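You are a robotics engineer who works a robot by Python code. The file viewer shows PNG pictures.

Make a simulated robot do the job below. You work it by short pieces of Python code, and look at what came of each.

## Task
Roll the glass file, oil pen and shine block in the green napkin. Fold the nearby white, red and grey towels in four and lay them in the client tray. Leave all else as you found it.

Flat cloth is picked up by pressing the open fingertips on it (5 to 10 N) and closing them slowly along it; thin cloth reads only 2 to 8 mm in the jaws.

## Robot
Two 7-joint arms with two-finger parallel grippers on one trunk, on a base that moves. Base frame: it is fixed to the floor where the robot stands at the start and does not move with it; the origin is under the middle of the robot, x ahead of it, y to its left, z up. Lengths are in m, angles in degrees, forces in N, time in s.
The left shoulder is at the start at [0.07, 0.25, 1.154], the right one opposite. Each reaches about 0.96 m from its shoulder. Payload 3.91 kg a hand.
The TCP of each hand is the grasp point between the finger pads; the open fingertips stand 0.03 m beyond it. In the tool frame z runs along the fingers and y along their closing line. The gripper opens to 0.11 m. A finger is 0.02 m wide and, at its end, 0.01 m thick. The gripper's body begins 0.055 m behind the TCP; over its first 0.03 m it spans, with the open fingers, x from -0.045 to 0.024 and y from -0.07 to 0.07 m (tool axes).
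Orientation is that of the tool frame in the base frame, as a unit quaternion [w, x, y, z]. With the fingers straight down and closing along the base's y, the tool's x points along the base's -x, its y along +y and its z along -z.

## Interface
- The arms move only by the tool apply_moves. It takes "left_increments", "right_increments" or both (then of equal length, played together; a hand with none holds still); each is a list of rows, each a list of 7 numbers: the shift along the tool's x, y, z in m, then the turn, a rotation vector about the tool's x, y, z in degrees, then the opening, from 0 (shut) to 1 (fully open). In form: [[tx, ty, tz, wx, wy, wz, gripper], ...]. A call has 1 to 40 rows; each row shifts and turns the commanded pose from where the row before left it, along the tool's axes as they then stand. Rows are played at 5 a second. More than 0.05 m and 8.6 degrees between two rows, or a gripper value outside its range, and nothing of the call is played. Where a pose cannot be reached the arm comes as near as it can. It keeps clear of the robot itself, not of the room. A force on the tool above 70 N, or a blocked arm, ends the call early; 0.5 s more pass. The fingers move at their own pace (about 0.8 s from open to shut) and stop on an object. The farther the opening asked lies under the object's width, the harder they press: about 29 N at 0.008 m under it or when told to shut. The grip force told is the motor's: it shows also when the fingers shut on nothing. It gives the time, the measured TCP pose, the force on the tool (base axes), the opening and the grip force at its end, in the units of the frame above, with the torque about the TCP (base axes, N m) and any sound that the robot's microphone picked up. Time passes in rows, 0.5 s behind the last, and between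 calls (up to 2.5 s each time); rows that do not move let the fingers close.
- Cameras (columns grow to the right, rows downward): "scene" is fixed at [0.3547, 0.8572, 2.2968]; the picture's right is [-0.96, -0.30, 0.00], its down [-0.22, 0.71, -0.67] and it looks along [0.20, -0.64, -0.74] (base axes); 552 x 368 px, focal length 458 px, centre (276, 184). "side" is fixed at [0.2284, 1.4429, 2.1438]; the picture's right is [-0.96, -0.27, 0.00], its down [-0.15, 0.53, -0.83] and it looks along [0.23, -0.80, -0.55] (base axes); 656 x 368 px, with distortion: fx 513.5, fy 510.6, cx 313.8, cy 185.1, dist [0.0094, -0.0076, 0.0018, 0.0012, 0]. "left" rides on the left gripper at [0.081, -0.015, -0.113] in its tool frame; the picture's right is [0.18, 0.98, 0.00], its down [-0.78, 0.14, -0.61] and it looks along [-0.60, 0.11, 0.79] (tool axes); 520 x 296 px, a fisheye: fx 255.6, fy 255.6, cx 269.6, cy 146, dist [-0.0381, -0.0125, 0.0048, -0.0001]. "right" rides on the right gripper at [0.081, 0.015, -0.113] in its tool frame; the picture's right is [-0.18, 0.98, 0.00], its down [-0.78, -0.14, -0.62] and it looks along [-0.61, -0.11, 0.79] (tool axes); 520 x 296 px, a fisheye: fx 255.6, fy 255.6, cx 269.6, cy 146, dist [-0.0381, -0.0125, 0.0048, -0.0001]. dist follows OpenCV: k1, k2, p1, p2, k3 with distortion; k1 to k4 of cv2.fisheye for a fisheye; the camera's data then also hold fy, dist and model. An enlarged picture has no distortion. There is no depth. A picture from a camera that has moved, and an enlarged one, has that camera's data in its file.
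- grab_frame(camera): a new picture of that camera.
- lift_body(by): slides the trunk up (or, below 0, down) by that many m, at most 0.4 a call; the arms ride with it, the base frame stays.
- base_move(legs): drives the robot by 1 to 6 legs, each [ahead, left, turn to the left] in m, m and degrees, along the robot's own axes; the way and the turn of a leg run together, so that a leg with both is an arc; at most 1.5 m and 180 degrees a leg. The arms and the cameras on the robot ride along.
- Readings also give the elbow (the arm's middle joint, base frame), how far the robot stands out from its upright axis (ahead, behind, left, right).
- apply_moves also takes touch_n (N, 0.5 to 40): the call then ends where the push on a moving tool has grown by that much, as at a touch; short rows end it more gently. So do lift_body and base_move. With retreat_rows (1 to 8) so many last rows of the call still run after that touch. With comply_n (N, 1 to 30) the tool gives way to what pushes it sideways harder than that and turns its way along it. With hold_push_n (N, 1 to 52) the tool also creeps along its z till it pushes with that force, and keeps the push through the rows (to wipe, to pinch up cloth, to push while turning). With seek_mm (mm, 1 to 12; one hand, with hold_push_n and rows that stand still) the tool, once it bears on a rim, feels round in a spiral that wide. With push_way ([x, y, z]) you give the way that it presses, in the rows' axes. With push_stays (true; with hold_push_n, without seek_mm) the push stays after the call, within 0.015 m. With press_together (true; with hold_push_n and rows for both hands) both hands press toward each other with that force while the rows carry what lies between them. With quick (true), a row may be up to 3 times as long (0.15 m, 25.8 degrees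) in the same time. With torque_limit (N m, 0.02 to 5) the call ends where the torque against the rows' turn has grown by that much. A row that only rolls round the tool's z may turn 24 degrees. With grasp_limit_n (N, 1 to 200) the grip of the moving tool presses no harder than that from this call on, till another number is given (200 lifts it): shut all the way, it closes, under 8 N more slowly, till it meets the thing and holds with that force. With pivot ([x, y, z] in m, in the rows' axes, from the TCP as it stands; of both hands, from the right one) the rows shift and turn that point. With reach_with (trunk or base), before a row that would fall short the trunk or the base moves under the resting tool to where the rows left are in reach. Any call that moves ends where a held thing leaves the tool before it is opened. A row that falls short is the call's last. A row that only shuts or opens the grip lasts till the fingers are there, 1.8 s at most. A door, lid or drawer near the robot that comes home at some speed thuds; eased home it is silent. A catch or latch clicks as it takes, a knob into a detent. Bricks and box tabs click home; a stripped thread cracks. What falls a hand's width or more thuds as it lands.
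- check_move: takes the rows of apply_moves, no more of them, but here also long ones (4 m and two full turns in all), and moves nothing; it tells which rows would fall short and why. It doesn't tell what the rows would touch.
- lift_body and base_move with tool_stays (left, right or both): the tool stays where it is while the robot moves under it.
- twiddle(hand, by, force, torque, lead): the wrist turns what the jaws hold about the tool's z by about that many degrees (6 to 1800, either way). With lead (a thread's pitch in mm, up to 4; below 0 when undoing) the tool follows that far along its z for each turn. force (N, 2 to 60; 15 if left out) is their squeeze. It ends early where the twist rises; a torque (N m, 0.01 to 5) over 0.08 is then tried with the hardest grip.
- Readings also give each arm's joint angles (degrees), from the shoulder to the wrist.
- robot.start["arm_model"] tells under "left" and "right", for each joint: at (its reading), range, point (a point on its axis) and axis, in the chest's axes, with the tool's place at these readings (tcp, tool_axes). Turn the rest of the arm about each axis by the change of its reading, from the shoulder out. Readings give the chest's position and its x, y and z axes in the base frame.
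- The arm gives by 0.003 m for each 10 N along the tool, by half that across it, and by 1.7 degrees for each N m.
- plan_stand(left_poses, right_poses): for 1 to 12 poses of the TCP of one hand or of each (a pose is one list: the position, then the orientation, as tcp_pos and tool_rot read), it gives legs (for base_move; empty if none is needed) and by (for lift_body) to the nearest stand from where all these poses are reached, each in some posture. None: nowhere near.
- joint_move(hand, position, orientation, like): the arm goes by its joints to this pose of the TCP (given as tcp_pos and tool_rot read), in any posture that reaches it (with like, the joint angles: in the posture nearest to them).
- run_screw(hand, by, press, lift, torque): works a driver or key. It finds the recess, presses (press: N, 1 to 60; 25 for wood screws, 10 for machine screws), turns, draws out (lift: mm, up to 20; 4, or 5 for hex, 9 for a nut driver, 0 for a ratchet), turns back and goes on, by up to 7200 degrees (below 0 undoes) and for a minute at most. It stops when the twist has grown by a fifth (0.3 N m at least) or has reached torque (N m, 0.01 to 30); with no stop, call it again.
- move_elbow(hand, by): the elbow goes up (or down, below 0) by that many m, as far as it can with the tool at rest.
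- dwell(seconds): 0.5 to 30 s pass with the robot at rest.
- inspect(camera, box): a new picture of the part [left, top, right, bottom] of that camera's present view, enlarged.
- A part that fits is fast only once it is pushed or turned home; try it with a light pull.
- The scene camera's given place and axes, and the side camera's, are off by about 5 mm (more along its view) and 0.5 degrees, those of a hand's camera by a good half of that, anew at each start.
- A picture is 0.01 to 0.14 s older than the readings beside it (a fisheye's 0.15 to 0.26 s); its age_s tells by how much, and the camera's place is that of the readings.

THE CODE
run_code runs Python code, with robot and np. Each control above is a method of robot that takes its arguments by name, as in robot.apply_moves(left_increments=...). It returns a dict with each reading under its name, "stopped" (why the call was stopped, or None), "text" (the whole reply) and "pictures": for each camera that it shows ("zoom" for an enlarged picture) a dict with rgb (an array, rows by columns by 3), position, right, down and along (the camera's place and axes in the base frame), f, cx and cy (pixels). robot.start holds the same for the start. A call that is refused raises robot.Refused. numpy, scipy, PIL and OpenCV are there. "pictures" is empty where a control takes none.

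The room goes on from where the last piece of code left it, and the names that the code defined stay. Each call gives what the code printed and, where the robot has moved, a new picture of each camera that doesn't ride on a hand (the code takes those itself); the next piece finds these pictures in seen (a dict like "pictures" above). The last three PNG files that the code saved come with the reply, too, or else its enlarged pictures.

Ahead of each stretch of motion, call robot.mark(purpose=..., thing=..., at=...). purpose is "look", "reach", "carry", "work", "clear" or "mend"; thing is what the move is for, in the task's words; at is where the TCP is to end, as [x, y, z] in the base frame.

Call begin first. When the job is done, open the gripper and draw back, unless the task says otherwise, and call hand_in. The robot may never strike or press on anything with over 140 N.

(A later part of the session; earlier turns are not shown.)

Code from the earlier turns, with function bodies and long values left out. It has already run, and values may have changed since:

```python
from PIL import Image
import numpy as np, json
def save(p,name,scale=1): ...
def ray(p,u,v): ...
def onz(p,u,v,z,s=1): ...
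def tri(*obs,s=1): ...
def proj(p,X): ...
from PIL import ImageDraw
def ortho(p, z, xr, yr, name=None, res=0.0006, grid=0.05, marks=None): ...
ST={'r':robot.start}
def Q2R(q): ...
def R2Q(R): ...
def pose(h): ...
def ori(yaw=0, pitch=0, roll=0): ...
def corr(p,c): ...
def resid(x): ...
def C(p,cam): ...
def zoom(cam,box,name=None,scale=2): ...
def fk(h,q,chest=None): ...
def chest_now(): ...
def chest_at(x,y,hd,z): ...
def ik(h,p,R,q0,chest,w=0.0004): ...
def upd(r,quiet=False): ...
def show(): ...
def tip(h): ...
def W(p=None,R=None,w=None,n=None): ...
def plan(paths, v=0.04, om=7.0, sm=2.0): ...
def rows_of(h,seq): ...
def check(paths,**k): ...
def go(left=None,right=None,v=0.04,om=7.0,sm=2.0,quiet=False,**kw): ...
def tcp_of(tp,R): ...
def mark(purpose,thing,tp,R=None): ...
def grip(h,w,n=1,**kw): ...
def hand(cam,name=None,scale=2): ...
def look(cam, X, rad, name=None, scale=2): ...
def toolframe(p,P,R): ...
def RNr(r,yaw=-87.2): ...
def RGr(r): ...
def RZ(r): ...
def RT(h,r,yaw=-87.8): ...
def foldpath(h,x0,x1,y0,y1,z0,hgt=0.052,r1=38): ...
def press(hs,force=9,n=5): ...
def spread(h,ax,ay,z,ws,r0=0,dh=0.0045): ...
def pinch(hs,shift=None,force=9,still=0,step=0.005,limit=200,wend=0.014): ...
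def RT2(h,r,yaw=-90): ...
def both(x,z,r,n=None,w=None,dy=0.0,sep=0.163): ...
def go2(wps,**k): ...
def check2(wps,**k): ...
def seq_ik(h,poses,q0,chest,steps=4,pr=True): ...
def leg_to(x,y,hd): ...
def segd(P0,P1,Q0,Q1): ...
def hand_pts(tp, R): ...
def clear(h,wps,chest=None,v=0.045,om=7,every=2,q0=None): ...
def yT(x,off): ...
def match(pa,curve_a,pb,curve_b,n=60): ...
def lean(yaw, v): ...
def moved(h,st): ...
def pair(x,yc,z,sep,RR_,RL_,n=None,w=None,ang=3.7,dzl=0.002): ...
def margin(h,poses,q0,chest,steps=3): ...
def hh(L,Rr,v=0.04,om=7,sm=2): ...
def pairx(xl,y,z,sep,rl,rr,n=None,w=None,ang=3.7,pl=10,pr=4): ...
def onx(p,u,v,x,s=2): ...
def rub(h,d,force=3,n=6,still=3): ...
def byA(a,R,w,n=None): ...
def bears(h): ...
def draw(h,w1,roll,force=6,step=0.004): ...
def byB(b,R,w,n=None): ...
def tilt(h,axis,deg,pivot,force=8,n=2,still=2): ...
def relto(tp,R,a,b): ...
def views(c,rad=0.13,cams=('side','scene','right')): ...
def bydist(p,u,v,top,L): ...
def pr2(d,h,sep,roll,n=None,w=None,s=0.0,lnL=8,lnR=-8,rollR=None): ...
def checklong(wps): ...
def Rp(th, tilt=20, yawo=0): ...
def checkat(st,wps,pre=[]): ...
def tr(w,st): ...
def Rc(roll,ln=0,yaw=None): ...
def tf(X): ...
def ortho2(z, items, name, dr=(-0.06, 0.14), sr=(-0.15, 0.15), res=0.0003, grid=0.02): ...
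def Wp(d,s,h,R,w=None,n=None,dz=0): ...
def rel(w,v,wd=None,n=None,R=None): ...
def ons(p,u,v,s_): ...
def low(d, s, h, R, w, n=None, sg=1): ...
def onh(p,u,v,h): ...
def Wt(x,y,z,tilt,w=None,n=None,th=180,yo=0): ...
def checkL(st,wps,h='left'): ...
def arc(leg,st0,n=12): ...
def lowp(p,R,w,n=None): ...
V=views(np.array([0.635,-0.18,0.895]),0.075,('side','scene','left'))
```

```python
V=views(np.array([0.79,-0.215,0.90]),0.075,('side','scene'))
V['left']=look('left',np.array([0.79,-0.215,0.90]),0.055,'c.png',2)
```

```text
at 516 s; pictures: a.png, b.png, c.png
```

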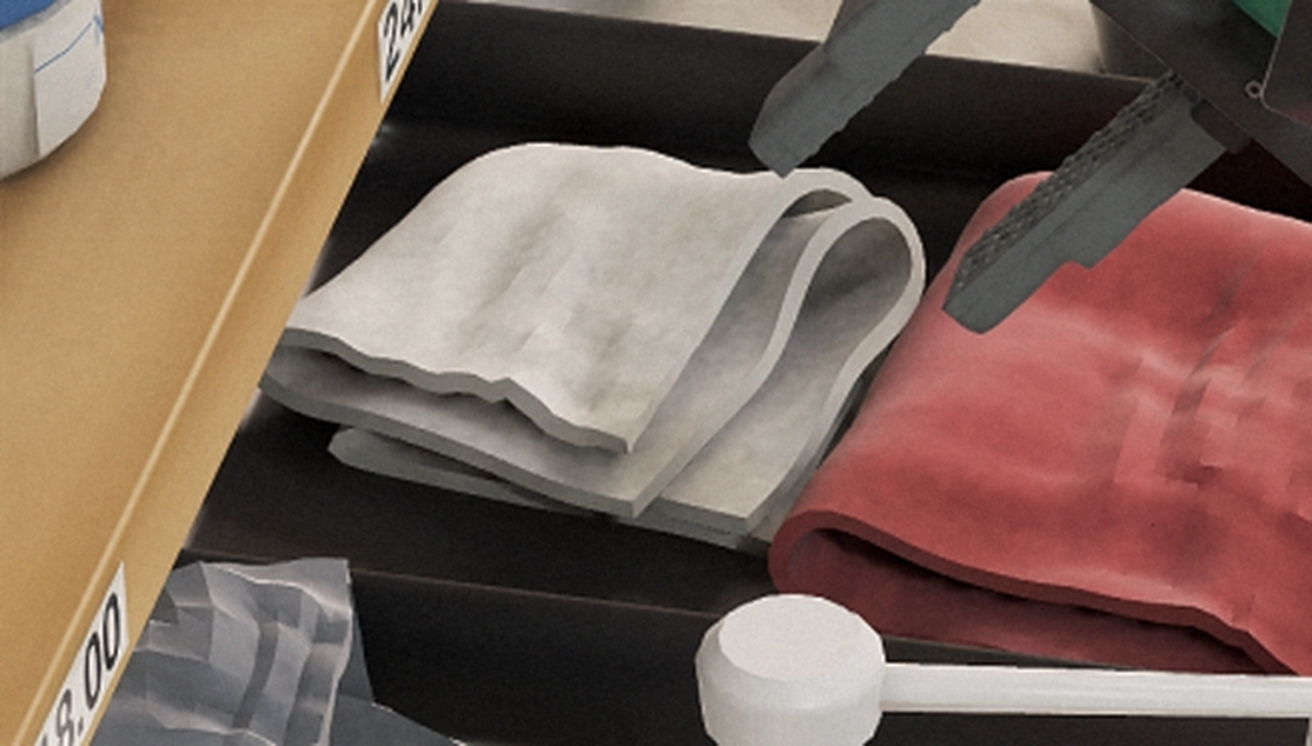

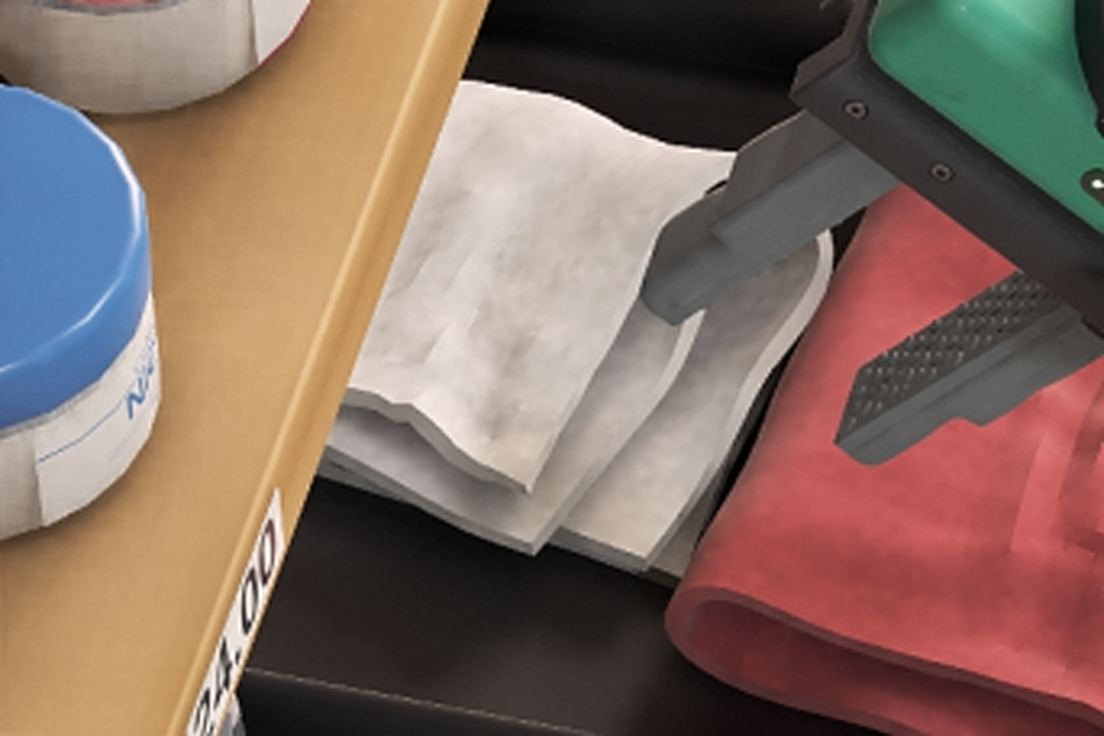

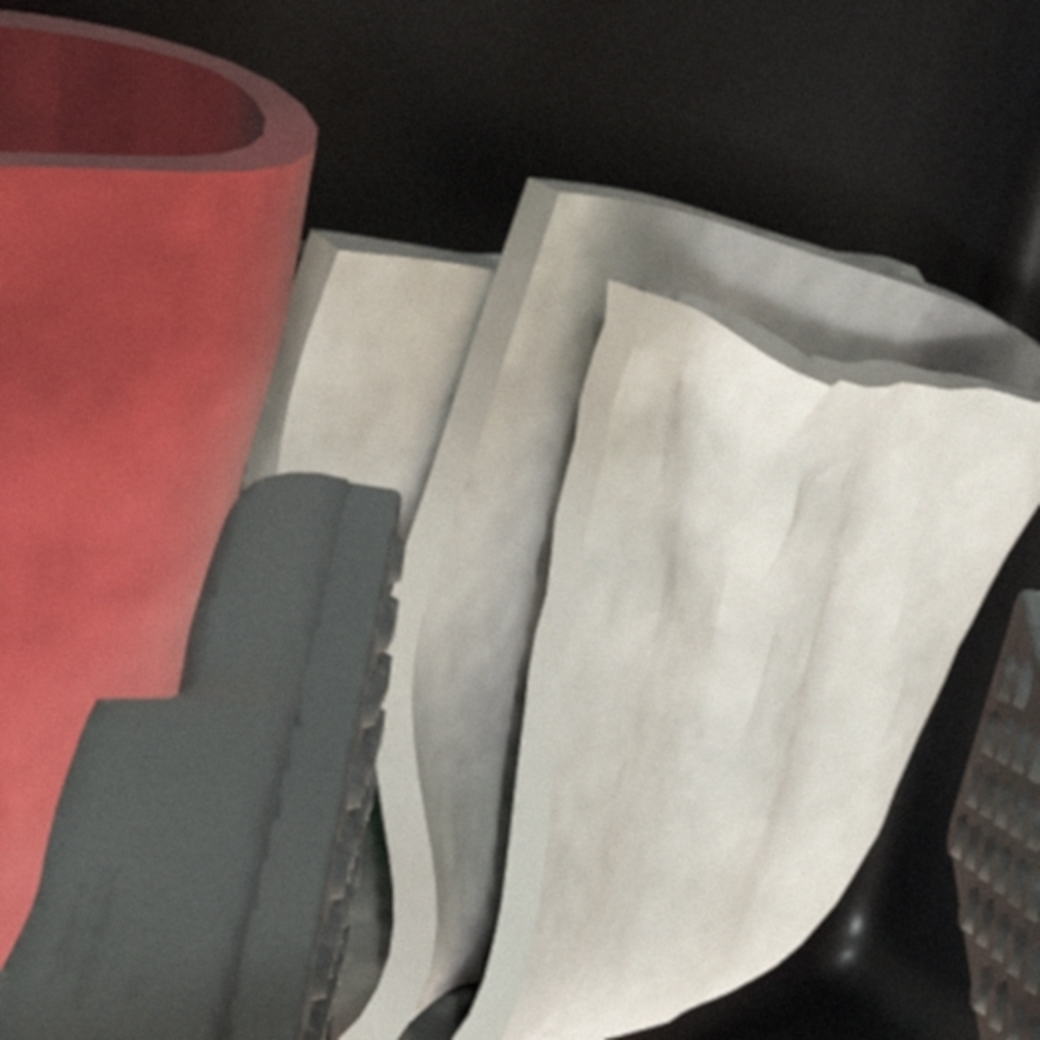

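```python
c1=tri((V['side'],626,440),(V['scene'],529,484),(V['left'],610,283),s=2);print(c1)
c2=tri((V['side'],635,503),(V['scene'],534,543),(V['left'],556,193),s=2);print(c2)
c3=tri((V['side'],747,517),(V['scene'],644,559),(V['left'],337,250),s=2);print(c3)
print('bottom edge where it goes under red',onz(V['side'],765,545,0.8895,2),onz(V['scene'],678,578,0.8895,2))
print('bottom far corner',onz(V['side'],332,445,0.893,2),'top far',onz(V['side'],262,375,0.90,2))
print(np.linalg.norm(c1[0]-c3[0]),np.linalg.norm(c2[0]-c3[0]))
```

```text
(array([ 0.7842, -0.1793,  0.9097]), [0.0012, 0.0001, 0.0011])
(array([ 0.7811, -0.1726,  0.9007]), [0.0001, 0.0004, 0.0004])
(array([ 0.7599, -0.1795,  0.8958]), [0.0007, 0.001, 0.0005])
bottom edge where it goes under red [ 0.7565 -0.1807  0.8895] [ 0.7536 -0.1803  0.8895]
bottom far corner [ 0.8498 -0.1848  0.893 ] top far [ 0.8681 -0.1948  0.9   ]
0.028045910214436906 0.022837446313927465
at 516 s; pictures: none, as the robot has not moved
```

```python
L2s=[(635,503),(680,452),(730,395),(768,350),(790,300),(808,250),(835,215),(870,198)]
L2l=[(556,193),(520,300),(480,420),(440,530),(415,620),(415,720),(432,830),(436,950),(400,1030)]
L2c=[(534,543),(570,497),(620,430),(665,375),(690,330)]
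L3s=[(747,517),(785,462),(815,415),(840,365),(875,325),(905,295)]
L3c=[(644,559),(680,500),(720,440),(755,365),(790,320),(815,285)]
L1s=[(626,440),(660,380),(700,305),(740,235),(780,188),(820,170)]
L1l=[(610,283),(625,370),(595,480),(580,600),(560,760),(545,930),(505,1030)]
for nm,a,b,ca,cb in (('L2',L2s,L2l,'side','left'),('L1',L1s,L1l,'side','left'),('L3',L3s,L3c,'side','scene')):
    print(nm)
    try: print(match(V[ca],a,V[cb],b))
    except Exception as e: print(e)
print([onx(V['side'],u,v,0.760).round(4) for u,v in L3s])
print('red far fold top',[onx(V['side'],u,v,0.742).round(4) for u,v in ((825,512),(900,400),(960,280),(1030,175))])
```

```text
L2
(635, 503) [556. 193.] (array([ 0.7812, -0.1729,  0.9007]), [0.0002, 0.0002])
(680, 452) [500. 361.] (array([ 0.7771, -0.1897,  0.9022]), [0.0, 0.0])
(730, 395) [433. 556.] (array([ 0.7735, -0.2118,  0.9019]), [0.0, 0.0])
(768, 350) [415. 656.] (array([ 0.7675, -0.219 ,  0.9092]), [0.0, 0.0])
(790, 300) [421. 759.] (array([ 0.7652, -0.2271,  0.9163]), [0.0003, 0.0003])
(808, 250) [434. 876.] (array([ 0.7648, -0.2381,  0.9219]), [0.0001, 0.0001])
(835, 215) [436. 949.] (array([ 0.7597, -0.2407,  0.9299]), [0.0002, 0.0002])
(870, 198) [424. 976.] (array([ 0.7504, -0.2349,  0.9395]), [0.0001, 0.0001])
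[array([ 0.7812, -0.1729,  0.9007]), array([ 0.7771, -0.1897,  0.9022]), array([ 0.7735, -0.2118,  0.9019]), array([ 0.7675, -0.219 ,  0.9092]), array([ 0.7652, -0.2271,  0.9163]), array([ 0.7648, -0.2381,  0.9219]), array([ 0.7597, -0.2407,  0.9299]), array([ 0.7504, -0.2349,  0.9395])]
L1
(626, 440) [617. 321.] (array([ 0.7864, -0.1836,  0.9078]), [0.0002, 0.0002])
(660, 380) [597. 472.] (array([ 0.7835, -0.1976,  0.9133]), [0.0001, 0.0001])
(700, 305) [570. 677.] (array([ 0.7819, -0.2191,  0.9177]), [0.0001, 0.0001])
(740, 235) [553. 844.] (array([ 0.7784, -0.2356,  0.9246]), [0.0, 0.0])
(780, 188) [534. 958.] (array([ 0.7725, -0.2444,  0.9316]), [0.0001, 0.0001])
(820, 170) [519. 994.] (array([ 0.7624, -0.2397,  0.9409]), [0.0, 0.0])
[array([ 0.7864, -0.1836,  0.9078]), array([ 0.7835, -0.1976,  0.9133]), array([ 0.7819, -0.2191,  0.9177]), array([ 0.7784, -0.2356,  0.9246]), array([ 0.7725, -0.2444,  0.9316]), array([ 0.7624, -0.2397,  0.9409])]
L3
(747, 517) [647. 554.] (array([ 0.7593, -0.1782,  0.8977]), [0.0001, 0.0001])
(785, 462) [684. 494.] (array([ 0.7555, -0.1912,  0.903 ]), [0.0001, 0.0001])
(815, 415) [715. 448.] (array([ 0.7513, -0.1986,  0.9103]), [0.0001, 0.0001])
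(840, 365) [742. 394.] (array([ 0.7492, -0.2093,  0.9157]), [0.0, 0.0])
(875, 325) [779. 334.] (array([ 0.7478, -0.2289,  0.9126]), [0.0, 0.0])
(905, 295) [812. 289.] (array([ 0.7458, -0.2437,  0.9104]), [0.0001, 0.0001])
[array([ 0.7593, -0.1782,  0.8977]), array([ 0.7555, -0.1912,  0.903 ]), array([ 0.7513, -0.1986,  0.9103]), array([ 0.7492, -0.2093,  0.9157]), array([ 0.7478, -0.2289,  0.9126]), array([ 0.7458, -0.2437,  0.9104])]
[array([ 0.76  , -0.18  ,  0.8962]), array([ 0.76  , -0.2055,  0.8921]), array([ 0.76  , -0.226 ,  0.8897]), array([ 0.76  , -0.2435,  0.8903]), array([ 0.76  , -0.268 ,  0.8837]), array([ 0.76  , -0.2894,  0.8769])]
red far fold top [array([ 0.742 , -0.1751,  0.9045]), array([ 0.742 , -0.2267,  0.8965]), array([ 0.742 , -0.2698,  0.8974]), array([ 0.742 , -0.3217,  0.8896])]
at 516 s; pictures: none, as the robot has not moved
```

```python
V=views(np.array([0.61,-0.17,0.90]),0.07,('side','scene','left'))
for k,p in V.items():
    I=Image.fromarray(p['rgb'].astype(np.uint8)).resize((p['rgb'].shape[1]*2,p['rgb'].shape[0]*2),Image.BICUBIC);D=ImageDraw.Draw(I)
    for x,col in((0.56,'yellow'),(0.57,'lime'),(0.58,'cyan')):
        uv=proj(p,np.array([[x,y,0.919] for y in np.arange(-0.21,-0.139,0.01)]))*2+0.5
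        for u,v in uv: D.ellipse([u-2,v-2,u+2,v+2],fill=col)
    I.save({'side':'a.png','scene':'b.png','left':'c.png'}[k])
```

```text
at 516 s; pictures: a.png, b.png, c.png
```

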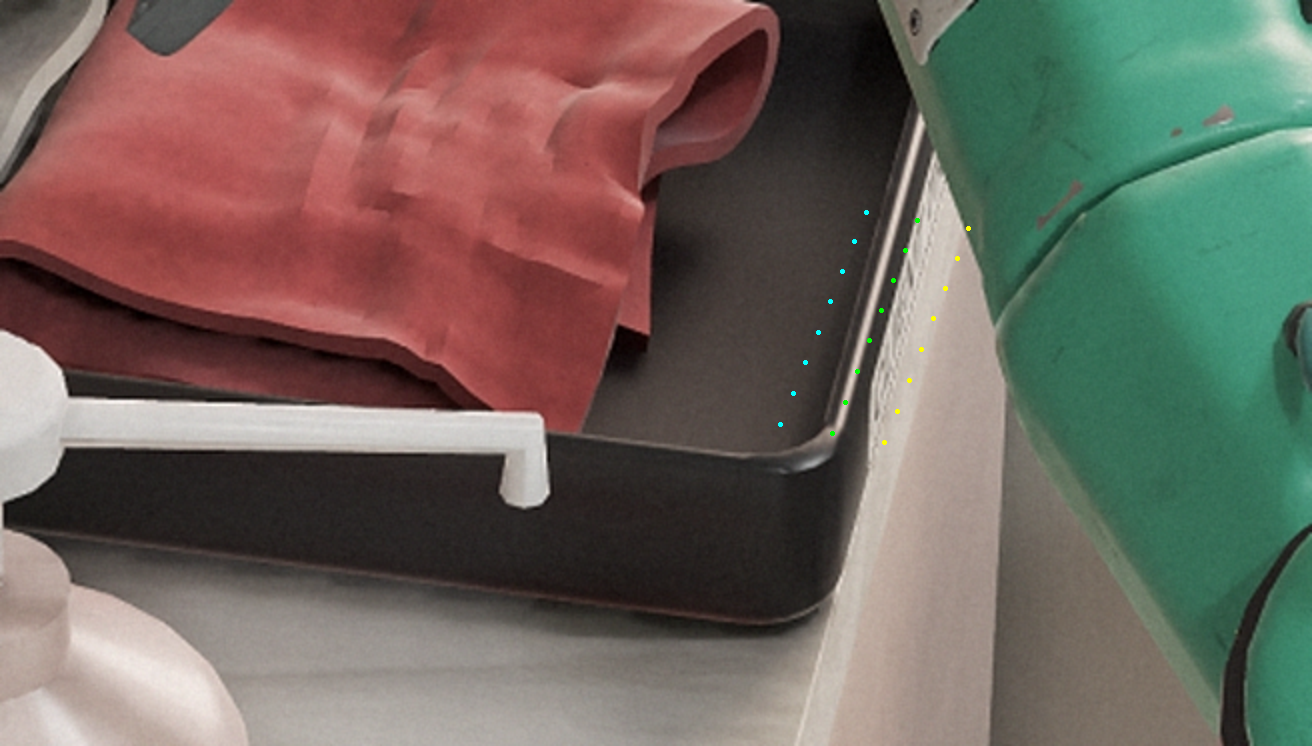

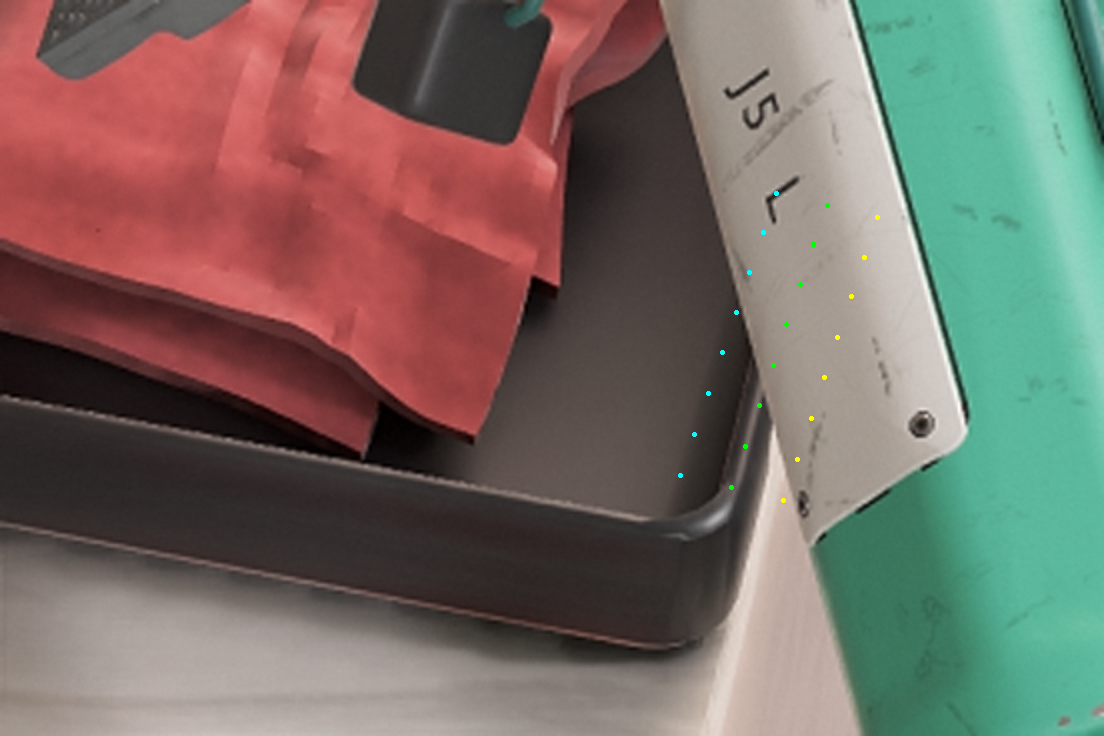

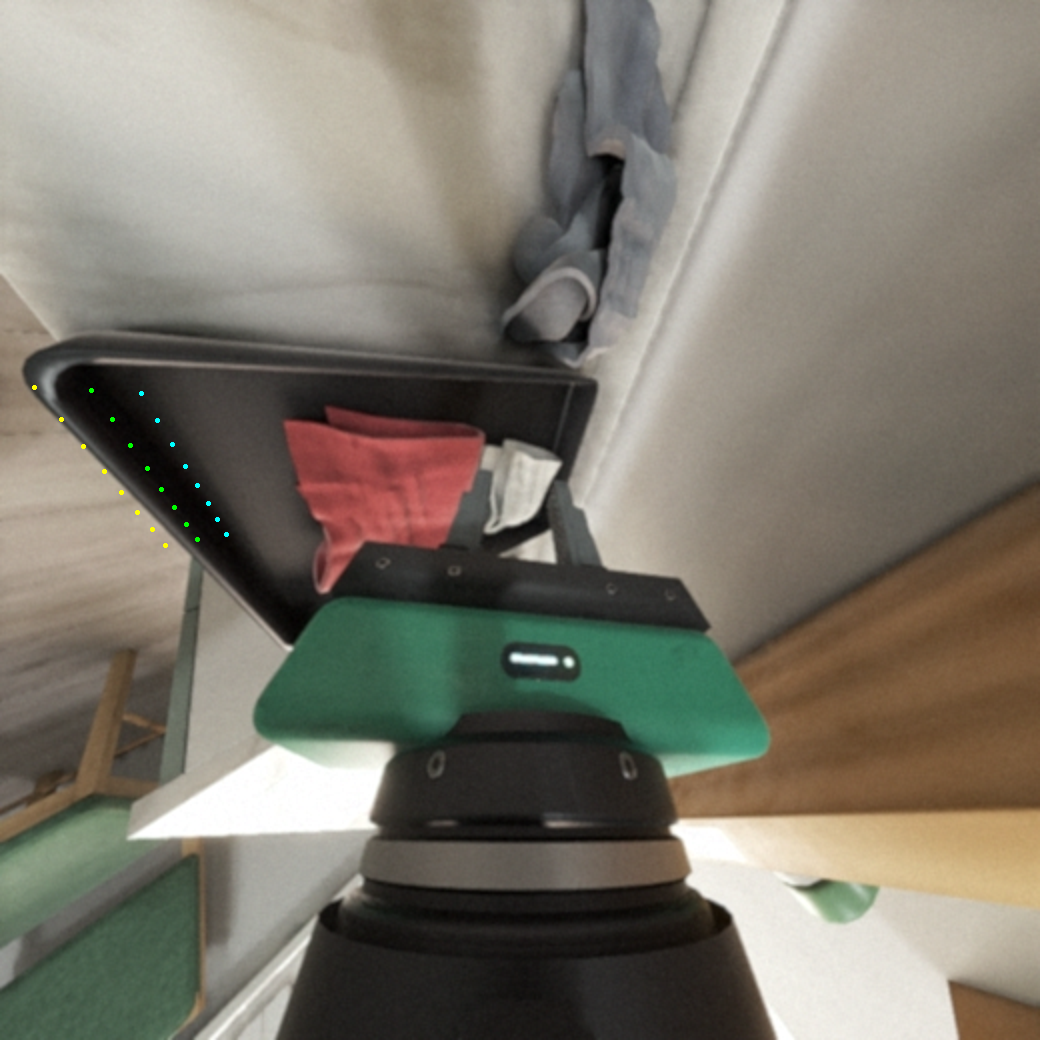

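```python
here=ST['r']['robot x, y, heading']
wps=[lowp((0.625,-0.170,0.962),Rp(0,54,-3),0.034),lowp((0.611,-0.170,0.935),Rp(0,56,-5),0.03),lowp((0.611,-0.170,0.906),Rp(0,56,-5),0.03,2)]
check({'left':wps});clear('left',wps)
mark('reach','red towel',wps[-1]['p'],wps[-1]['R'])
r=go(left=wps,v=0.03)
V=views(np.array([0.62,-0.17,0.90]),0.05,('side','scene','left'))
```

```text
7 rows: every row is in reach
end q [ 62.  37. -68. 107.  38. -86. -24.] joint margin 26.0
   nozzle (np.float64(0.069), 'fore', 0, array([0.383, 0.132, 1.074]))
   lotion (np.float64(0.135), 'hand', 0, array([0.383, 0.132, 1.074]))
   shelf (np.float64(0.084), 'hand', 0, array([0.383, 0.132, 1.074]))
   plant (np.float64(0.145), 'hand', 0, array([0.383, 0.132, 1.074]))
   roll (np.float64(0.33), 'upper', 6, array([0.35 , 0.166, 1.04 ]))
   counter (np.float64(0.045), 'hand', 6, array([0.35 , 0.166, 1.04 ]))
   chest (np.float64(0.404), 'upper', 2, array([0.366, 0.157, 1.063]))
   rim (np.float64(0.026), 'hand', 6, array([0.35 , 0.166, 1.04 ]))
t 518.3 stopped None base [-0.0488, -0.2727, -4.4] chest z 1.1896
left tip [ 0.623 -0.171  0.915] z [ 0.56 -0.01 -0.83] y [ 0.83 -0.02  0.56] F [0.9, -0.2, 0.0] w 0.0306 gf 0.0 q [62.3, 36.7, -68.7, 107.4, 38.5, -86.6, -23.5] elb [0.3519, 0.168, 1.0419]
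right tip [ 0.2512 -0.7124  1.0481] z [ 0.35  0.51 -0.78] y [ 0.88 -0.47  0.08] F [0.1, -0.4, -0.2] w 0.0403 gf 0.0 q [133.3, 119.5, -111.9, 133.1, -68.0, 86.1, -46.1] elb [-0.159, -0.875, 1.0611]
  > left joints allow a turn about the tool's z of: [190.0, -250.0]
at 518 s; pictures: scene, side, a.png, b.png, c.png
```

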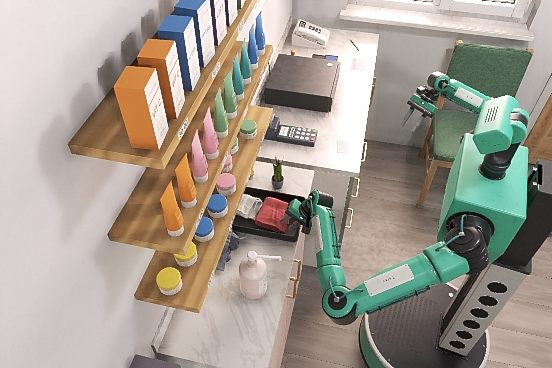

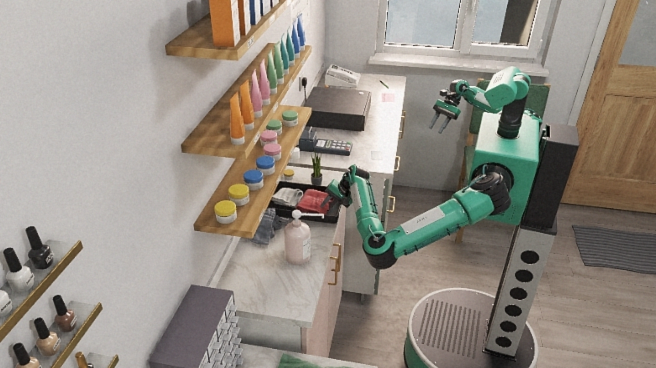

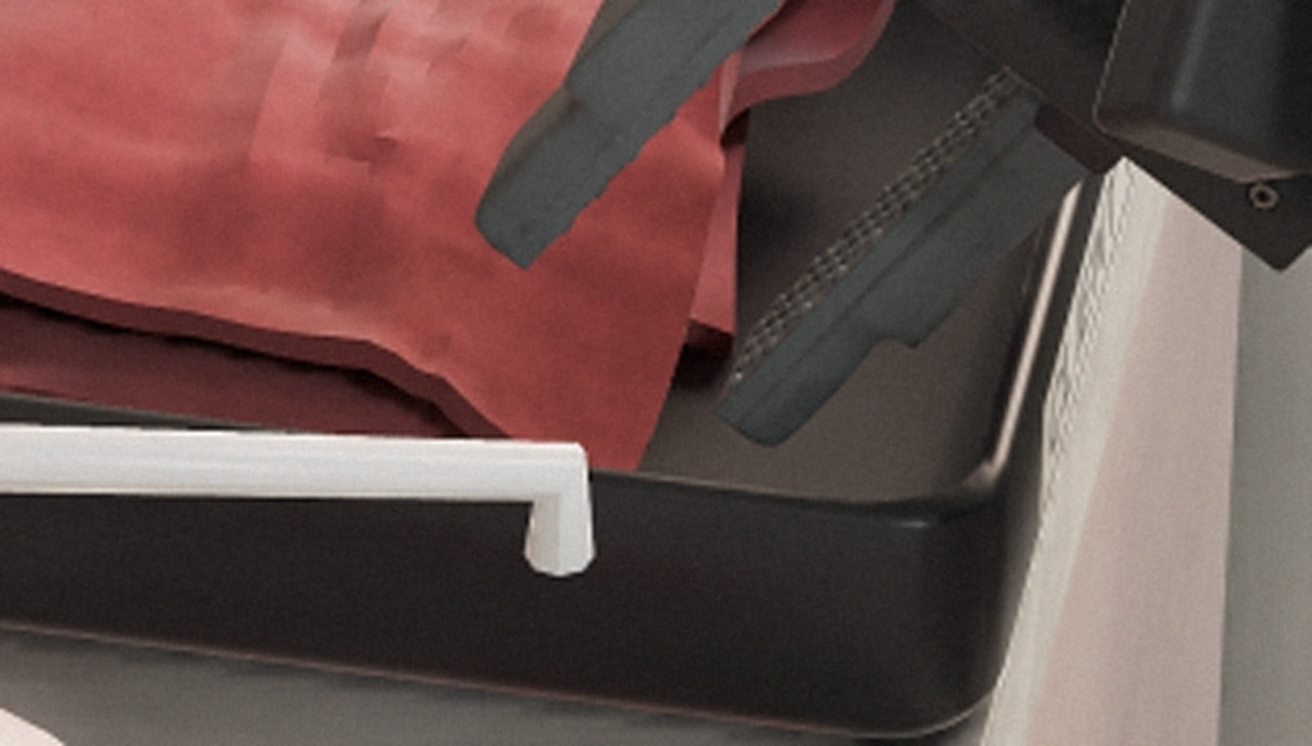

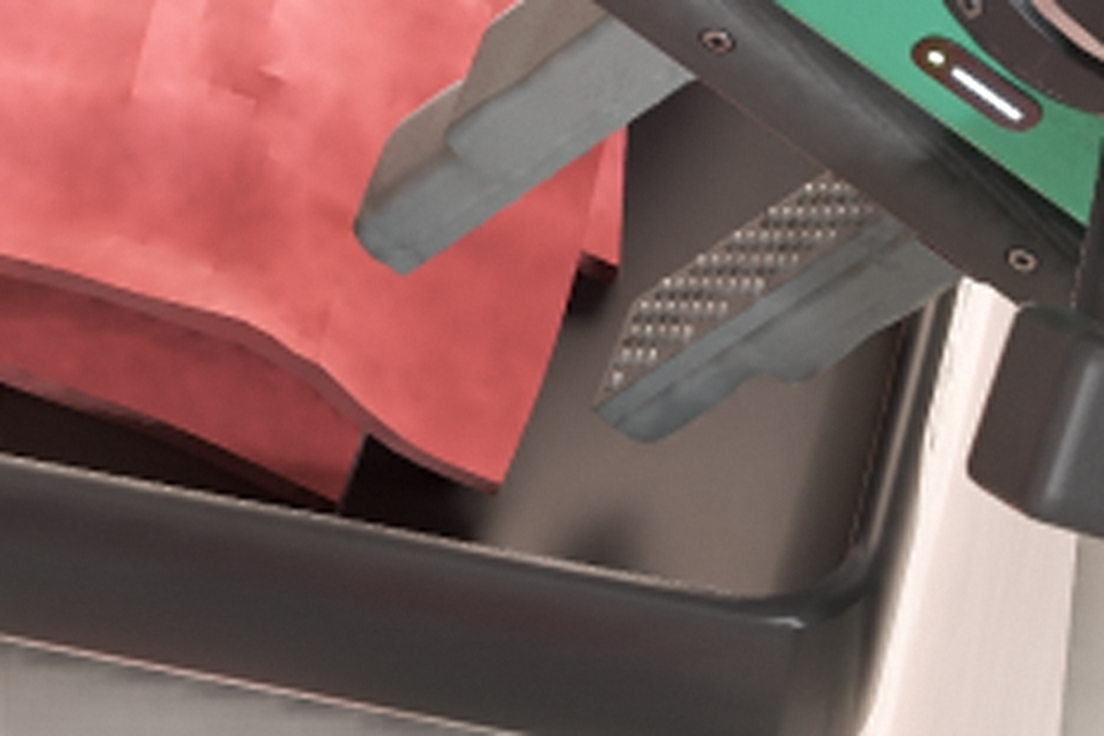

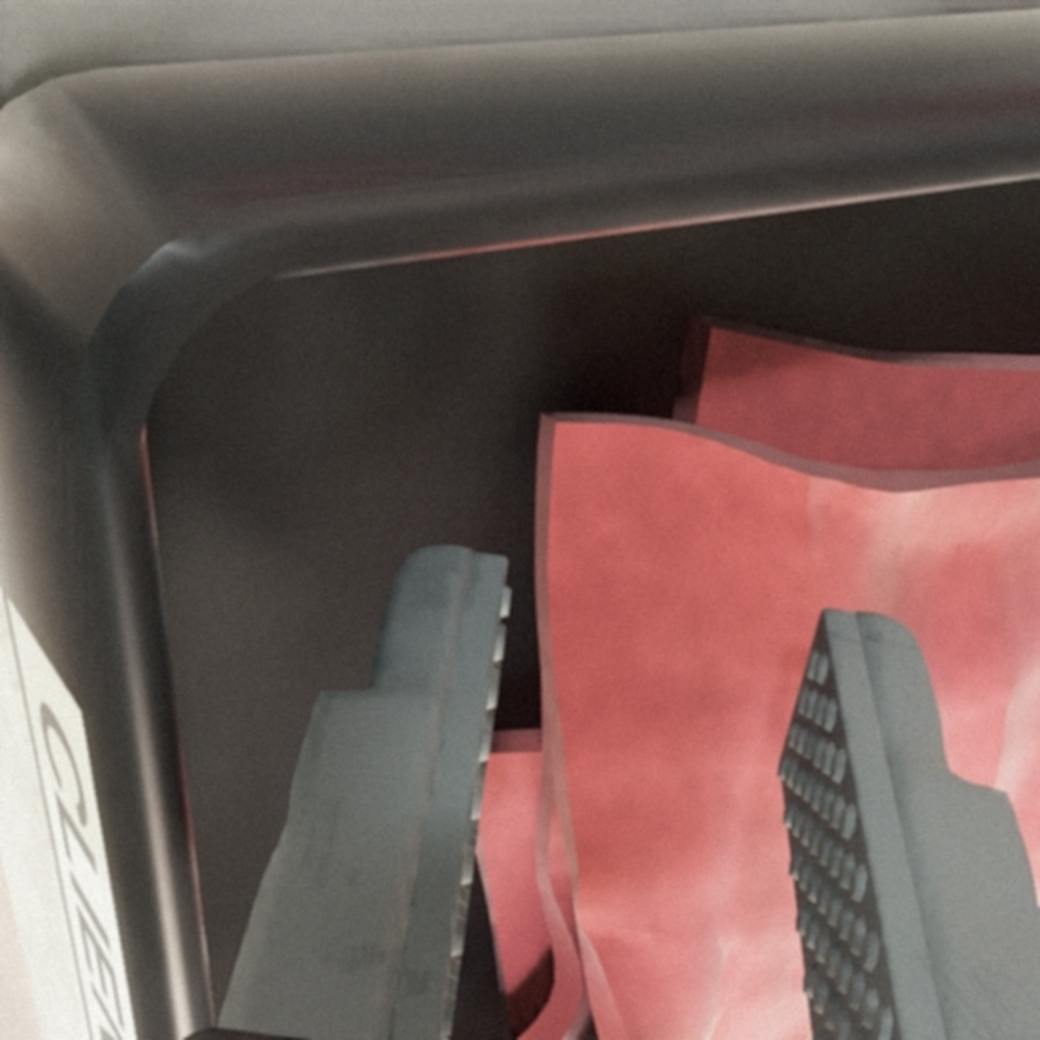

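```python
p,R=pose('left');t=tip('left')
Xt=tri((V['scene'],501,482),(V['left'],555,422),s=2);print('Xt top',Xt)
Xu=tri((V['scene'],499,492),(V['left'],541,412),s=2);print('Xt under',Xu)
F=tri((V['scene'],594,407),(V['left'],507,557),(V['side'],718,412),s=2);print('finger corner',F,'told',t+R.apply([0.01,-0.0153,0]))
print('Xb',tri((V['scene'],340,502),(V['left'],713,325),s=2),tri((V['scene'],339,511),(V['left'],693,315),s=2))
print('Yb',tri((V['scene'],616,268),(V['side'],734,335),s=2))
match(V['scene'],[(520,430),(545,360),(565,305),(585,245)],V['left'],[(555,422),(548,550),(550,660),(565,780),(578,880),(585,1000)]);
```

```text
Xt top (array([ 0.6242, -0.1567,  0.8919]), [0.0001, 0.0001])
Xt under (array([ 0.6245, -0.1571,  0.8886]), [0.0001, 0.0001])
finger corner (array([ 0.6139, -0.166 ,  0.9011]), [0.0004, 0.0004, 0.0001]) told [ 0.6105 -0.1607  0.9065]
Xb (array([ 0.6441, -0.1478,  0.8908]), [0.0, 0.0]) (array([ 0.6444, -0.1485,  0.8871]), [0.0004, 0.0004])
Yb (array([ 0.6193, -0.1964,  0.8914]), [0.0001, 0.0001])
(520, 430) [551. 491.] (array([ 0.6236, -0.1639,  0.894 ]), [0.0002, 0.0002])
(545, 360) [549. 589.] (array([ 0.6232, -0.1744,  0.8965]), [0.0001, 0.0001])
(565, 305) [551. 668.] (array([ 0.6227, -0.1823,  0.8996]), [0.0002, 0.0002])
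(585, 245) [559. 736.] (array([ 0.622 , -0.1889,  0.9044]), [0.0001, 0.0001])
at 518 s; pictures: none, as the robot has not moved
```

```python
V['left']=look('left',np.array([0.622,-0.195,0.90]),0.035,'c.png',2)
V['side']=look('side',np.array([0.622,-0.205,0.905]),0.04,'a.png',2)
V['scene']=look('scene',np.array([0.622,-0.205,0.905]),0.04,'b.png',2)
```

```text
at 518 s; pictures: c.png, a.png, b.png
```

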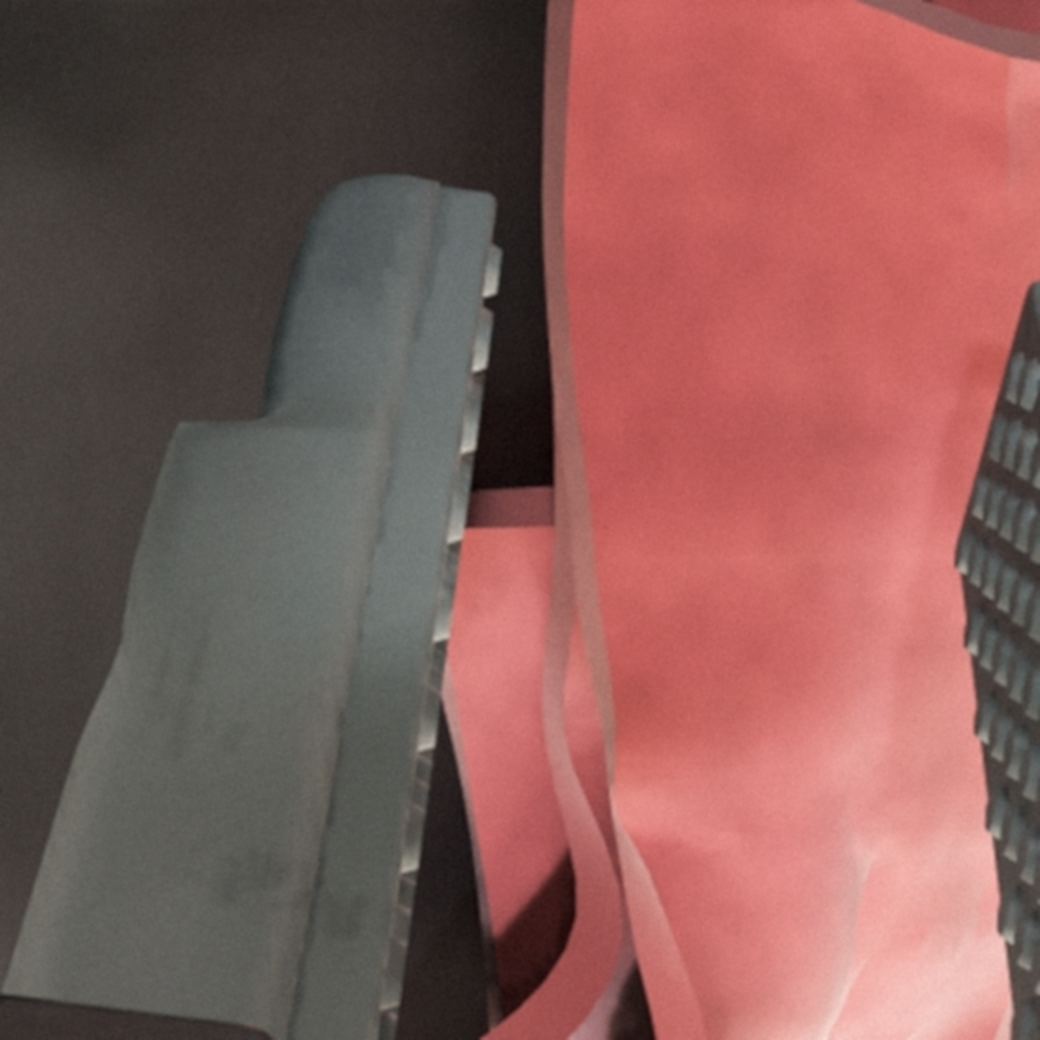

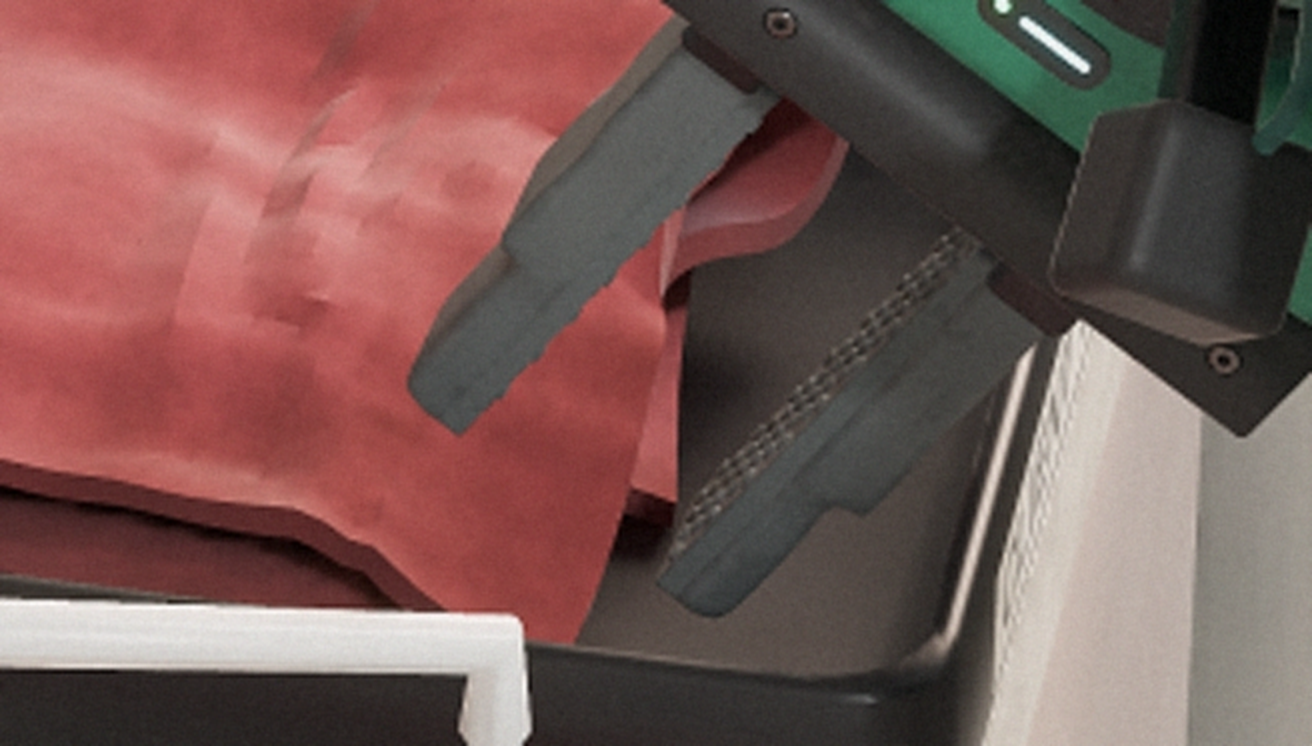

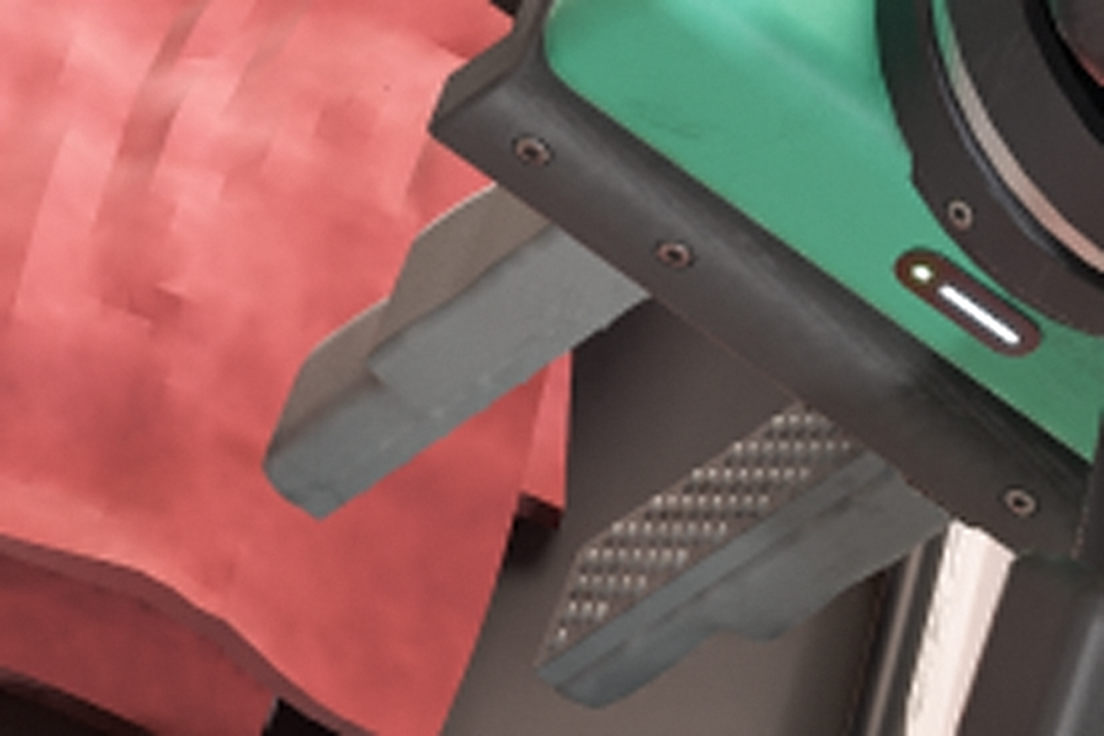

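```python
R1=Rp(0,55,-5)
w1=lowp((0.612,-0.1765,0.902),R1,0.03);w2=lowp((0.612,-0.1765,0.890),R1,0.03,3)
mark('reach','red towel',lowp((0.627,-0.174,0.899),Rp(0,50,-5),0.03)['p'],Rp(0,50,-5))
r=go(left=[w1,w2],v=0.02,sm=1,touch_n=2.5)
p,R=pose('left');print('inner edge',tip('left')+R.apply([0,-0.015,0]))
V['left']=look('left',np.array([0.62,-0.175,0.90]),0.035,'c.png',2)
```

```text
t 519.8 stopped stopped in row 5 (left hand): the force on the tool changed by as much as was asked; the commanded pose now lies on the row's line, as far along as the tool got base [-0.0488, -0.2727, -4.4] chest z 1.1896
left tip [ 0.6248 -0.1762  0.9042] z [ 0.57 -0.01 -0.82] y [ 0.82 -0.01  0.57] F [1.2, 0.0, 0.1] w 0.0306 gf 0.0 q [61.3, 36.2, -69.2, 106.9, 36.5, -85.2, -22.7] elb [0.3511, 0.1649, 1.036]
right tip [ 0.2512 -0.7125  1.048 ] z [ 0.35  0.51 -0.78] y [ 0.88 -0.47  0.08] F [0.1, -0.2, -0.1] w 0.0403 gf 0.0 q [133.3, 119.4, -111.9, 133.1, -67.9, 86.1, -46.1] elb [-0.159, -0.875, 1.0611]
  > left joints allow a turn about the tool's z of: [190.0, -240.0]
  > stopped in row 5 (left hand): the force on the tool changed by as much as was asked; the commanded pose now lies on the row's line, as far along as the tool got
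inner edge [ 0.6125 -0.176   0.8956]
at 520 s; pictures: scene, side, c.png
```

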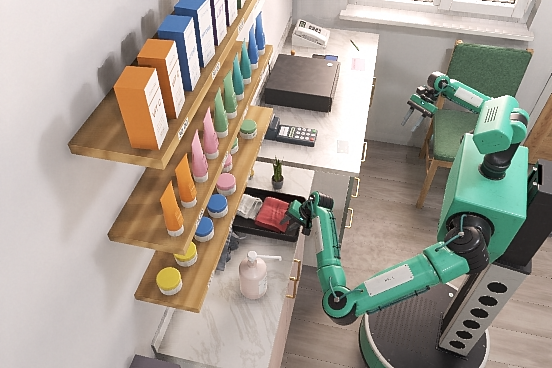

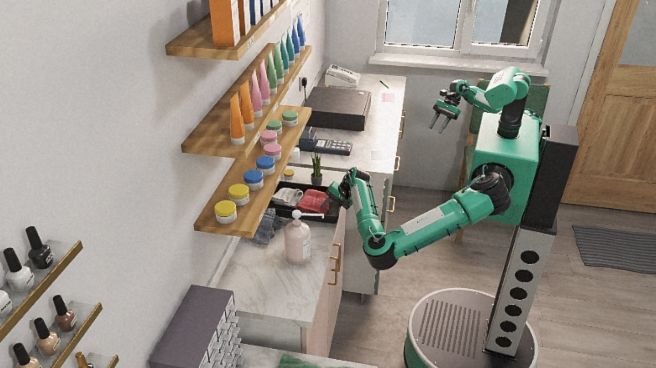

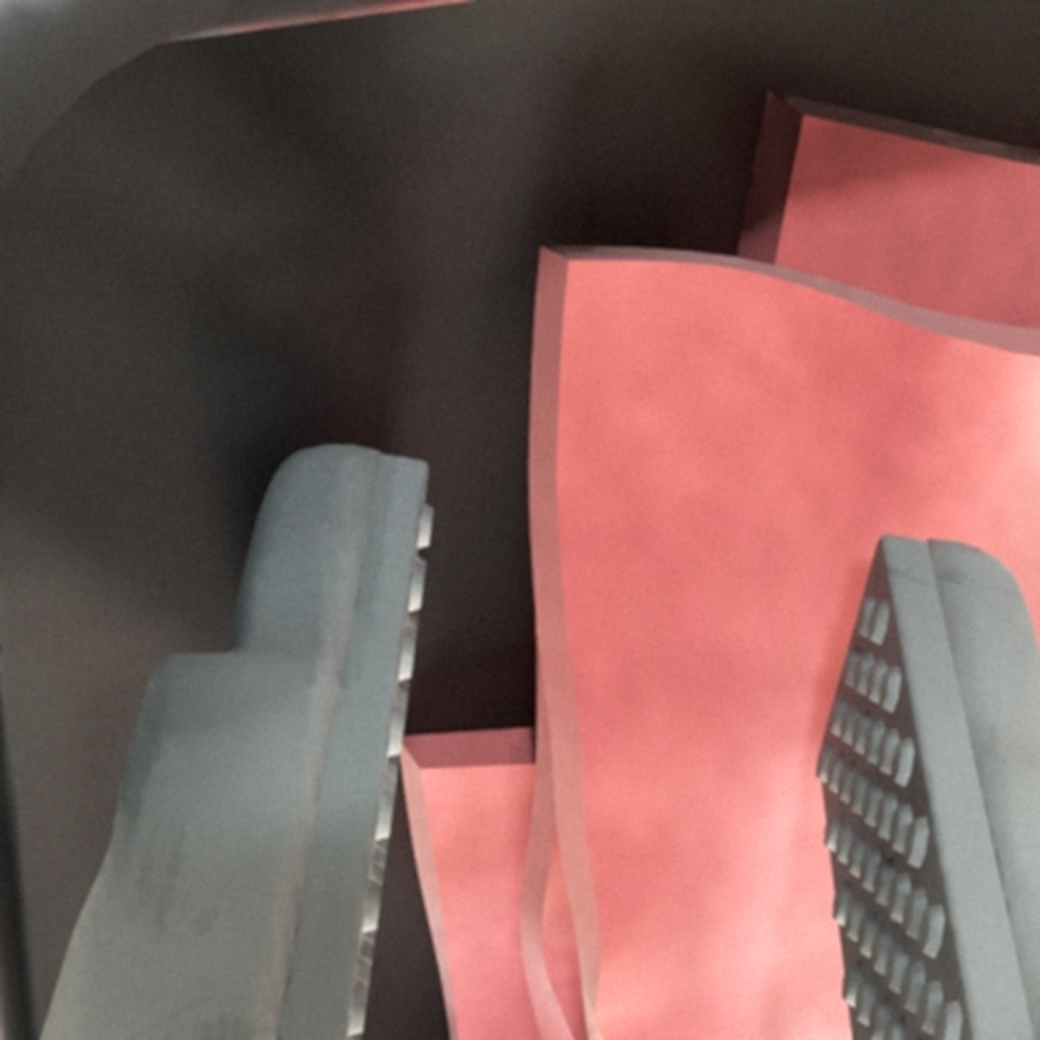

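```python
wps=[lowp((0.6225,-0.1768,0.8957),Rp(0,53,-5),0.03,3),lowp((0.6275,-0.1762,0.897),Rp(0,49,-5),0.03,2)]
r=go(left=wps,v=0.02,sm=1)
p,R=pose('left');print('inner edge',tip('left')+R.apply([0,-0.015,0]))
V=views(np.array([0.625,-0.175,0.90]),0.035,('side','scene','left'))
```

```text
t 521.2 stopped None base [-0.0488, -0.2727, -4.4] chest z 1.1896
left tip [ 0.6386 -0.1764  0.9067] z [ 0.66 -0.01 -0.76] y [ 0.75 -0.02  0.66] F [0.8, -0.2, 0.1] w 0.0306 gf 0.0 q [60.6, 36.3, -70.3, 107.1, 29.7, -82.5, -21.3] elb [0.3479, 0.1661, 1.0318]
right tip [ 0.2512 -0.7124  1.048 ] z [ 0.35  0.52 -0.78] y [ 0.88 -0.47  0.08] F [0.0, -0.2, -0.2] w 0.0403 gf 0.2 q [133.3, 119.5, -111.9, 133.1, -68.0, 86.1, -46.1] elb [-0.159, -0.875, 1.0611]
  > left joints allow a turn about the tool's z of: [200.0, -230.0]
inner edge [ 0.6272 -0.1762  0.8969]
at 521 s; pictures: scene, side, a.png, b.png, c.png
```

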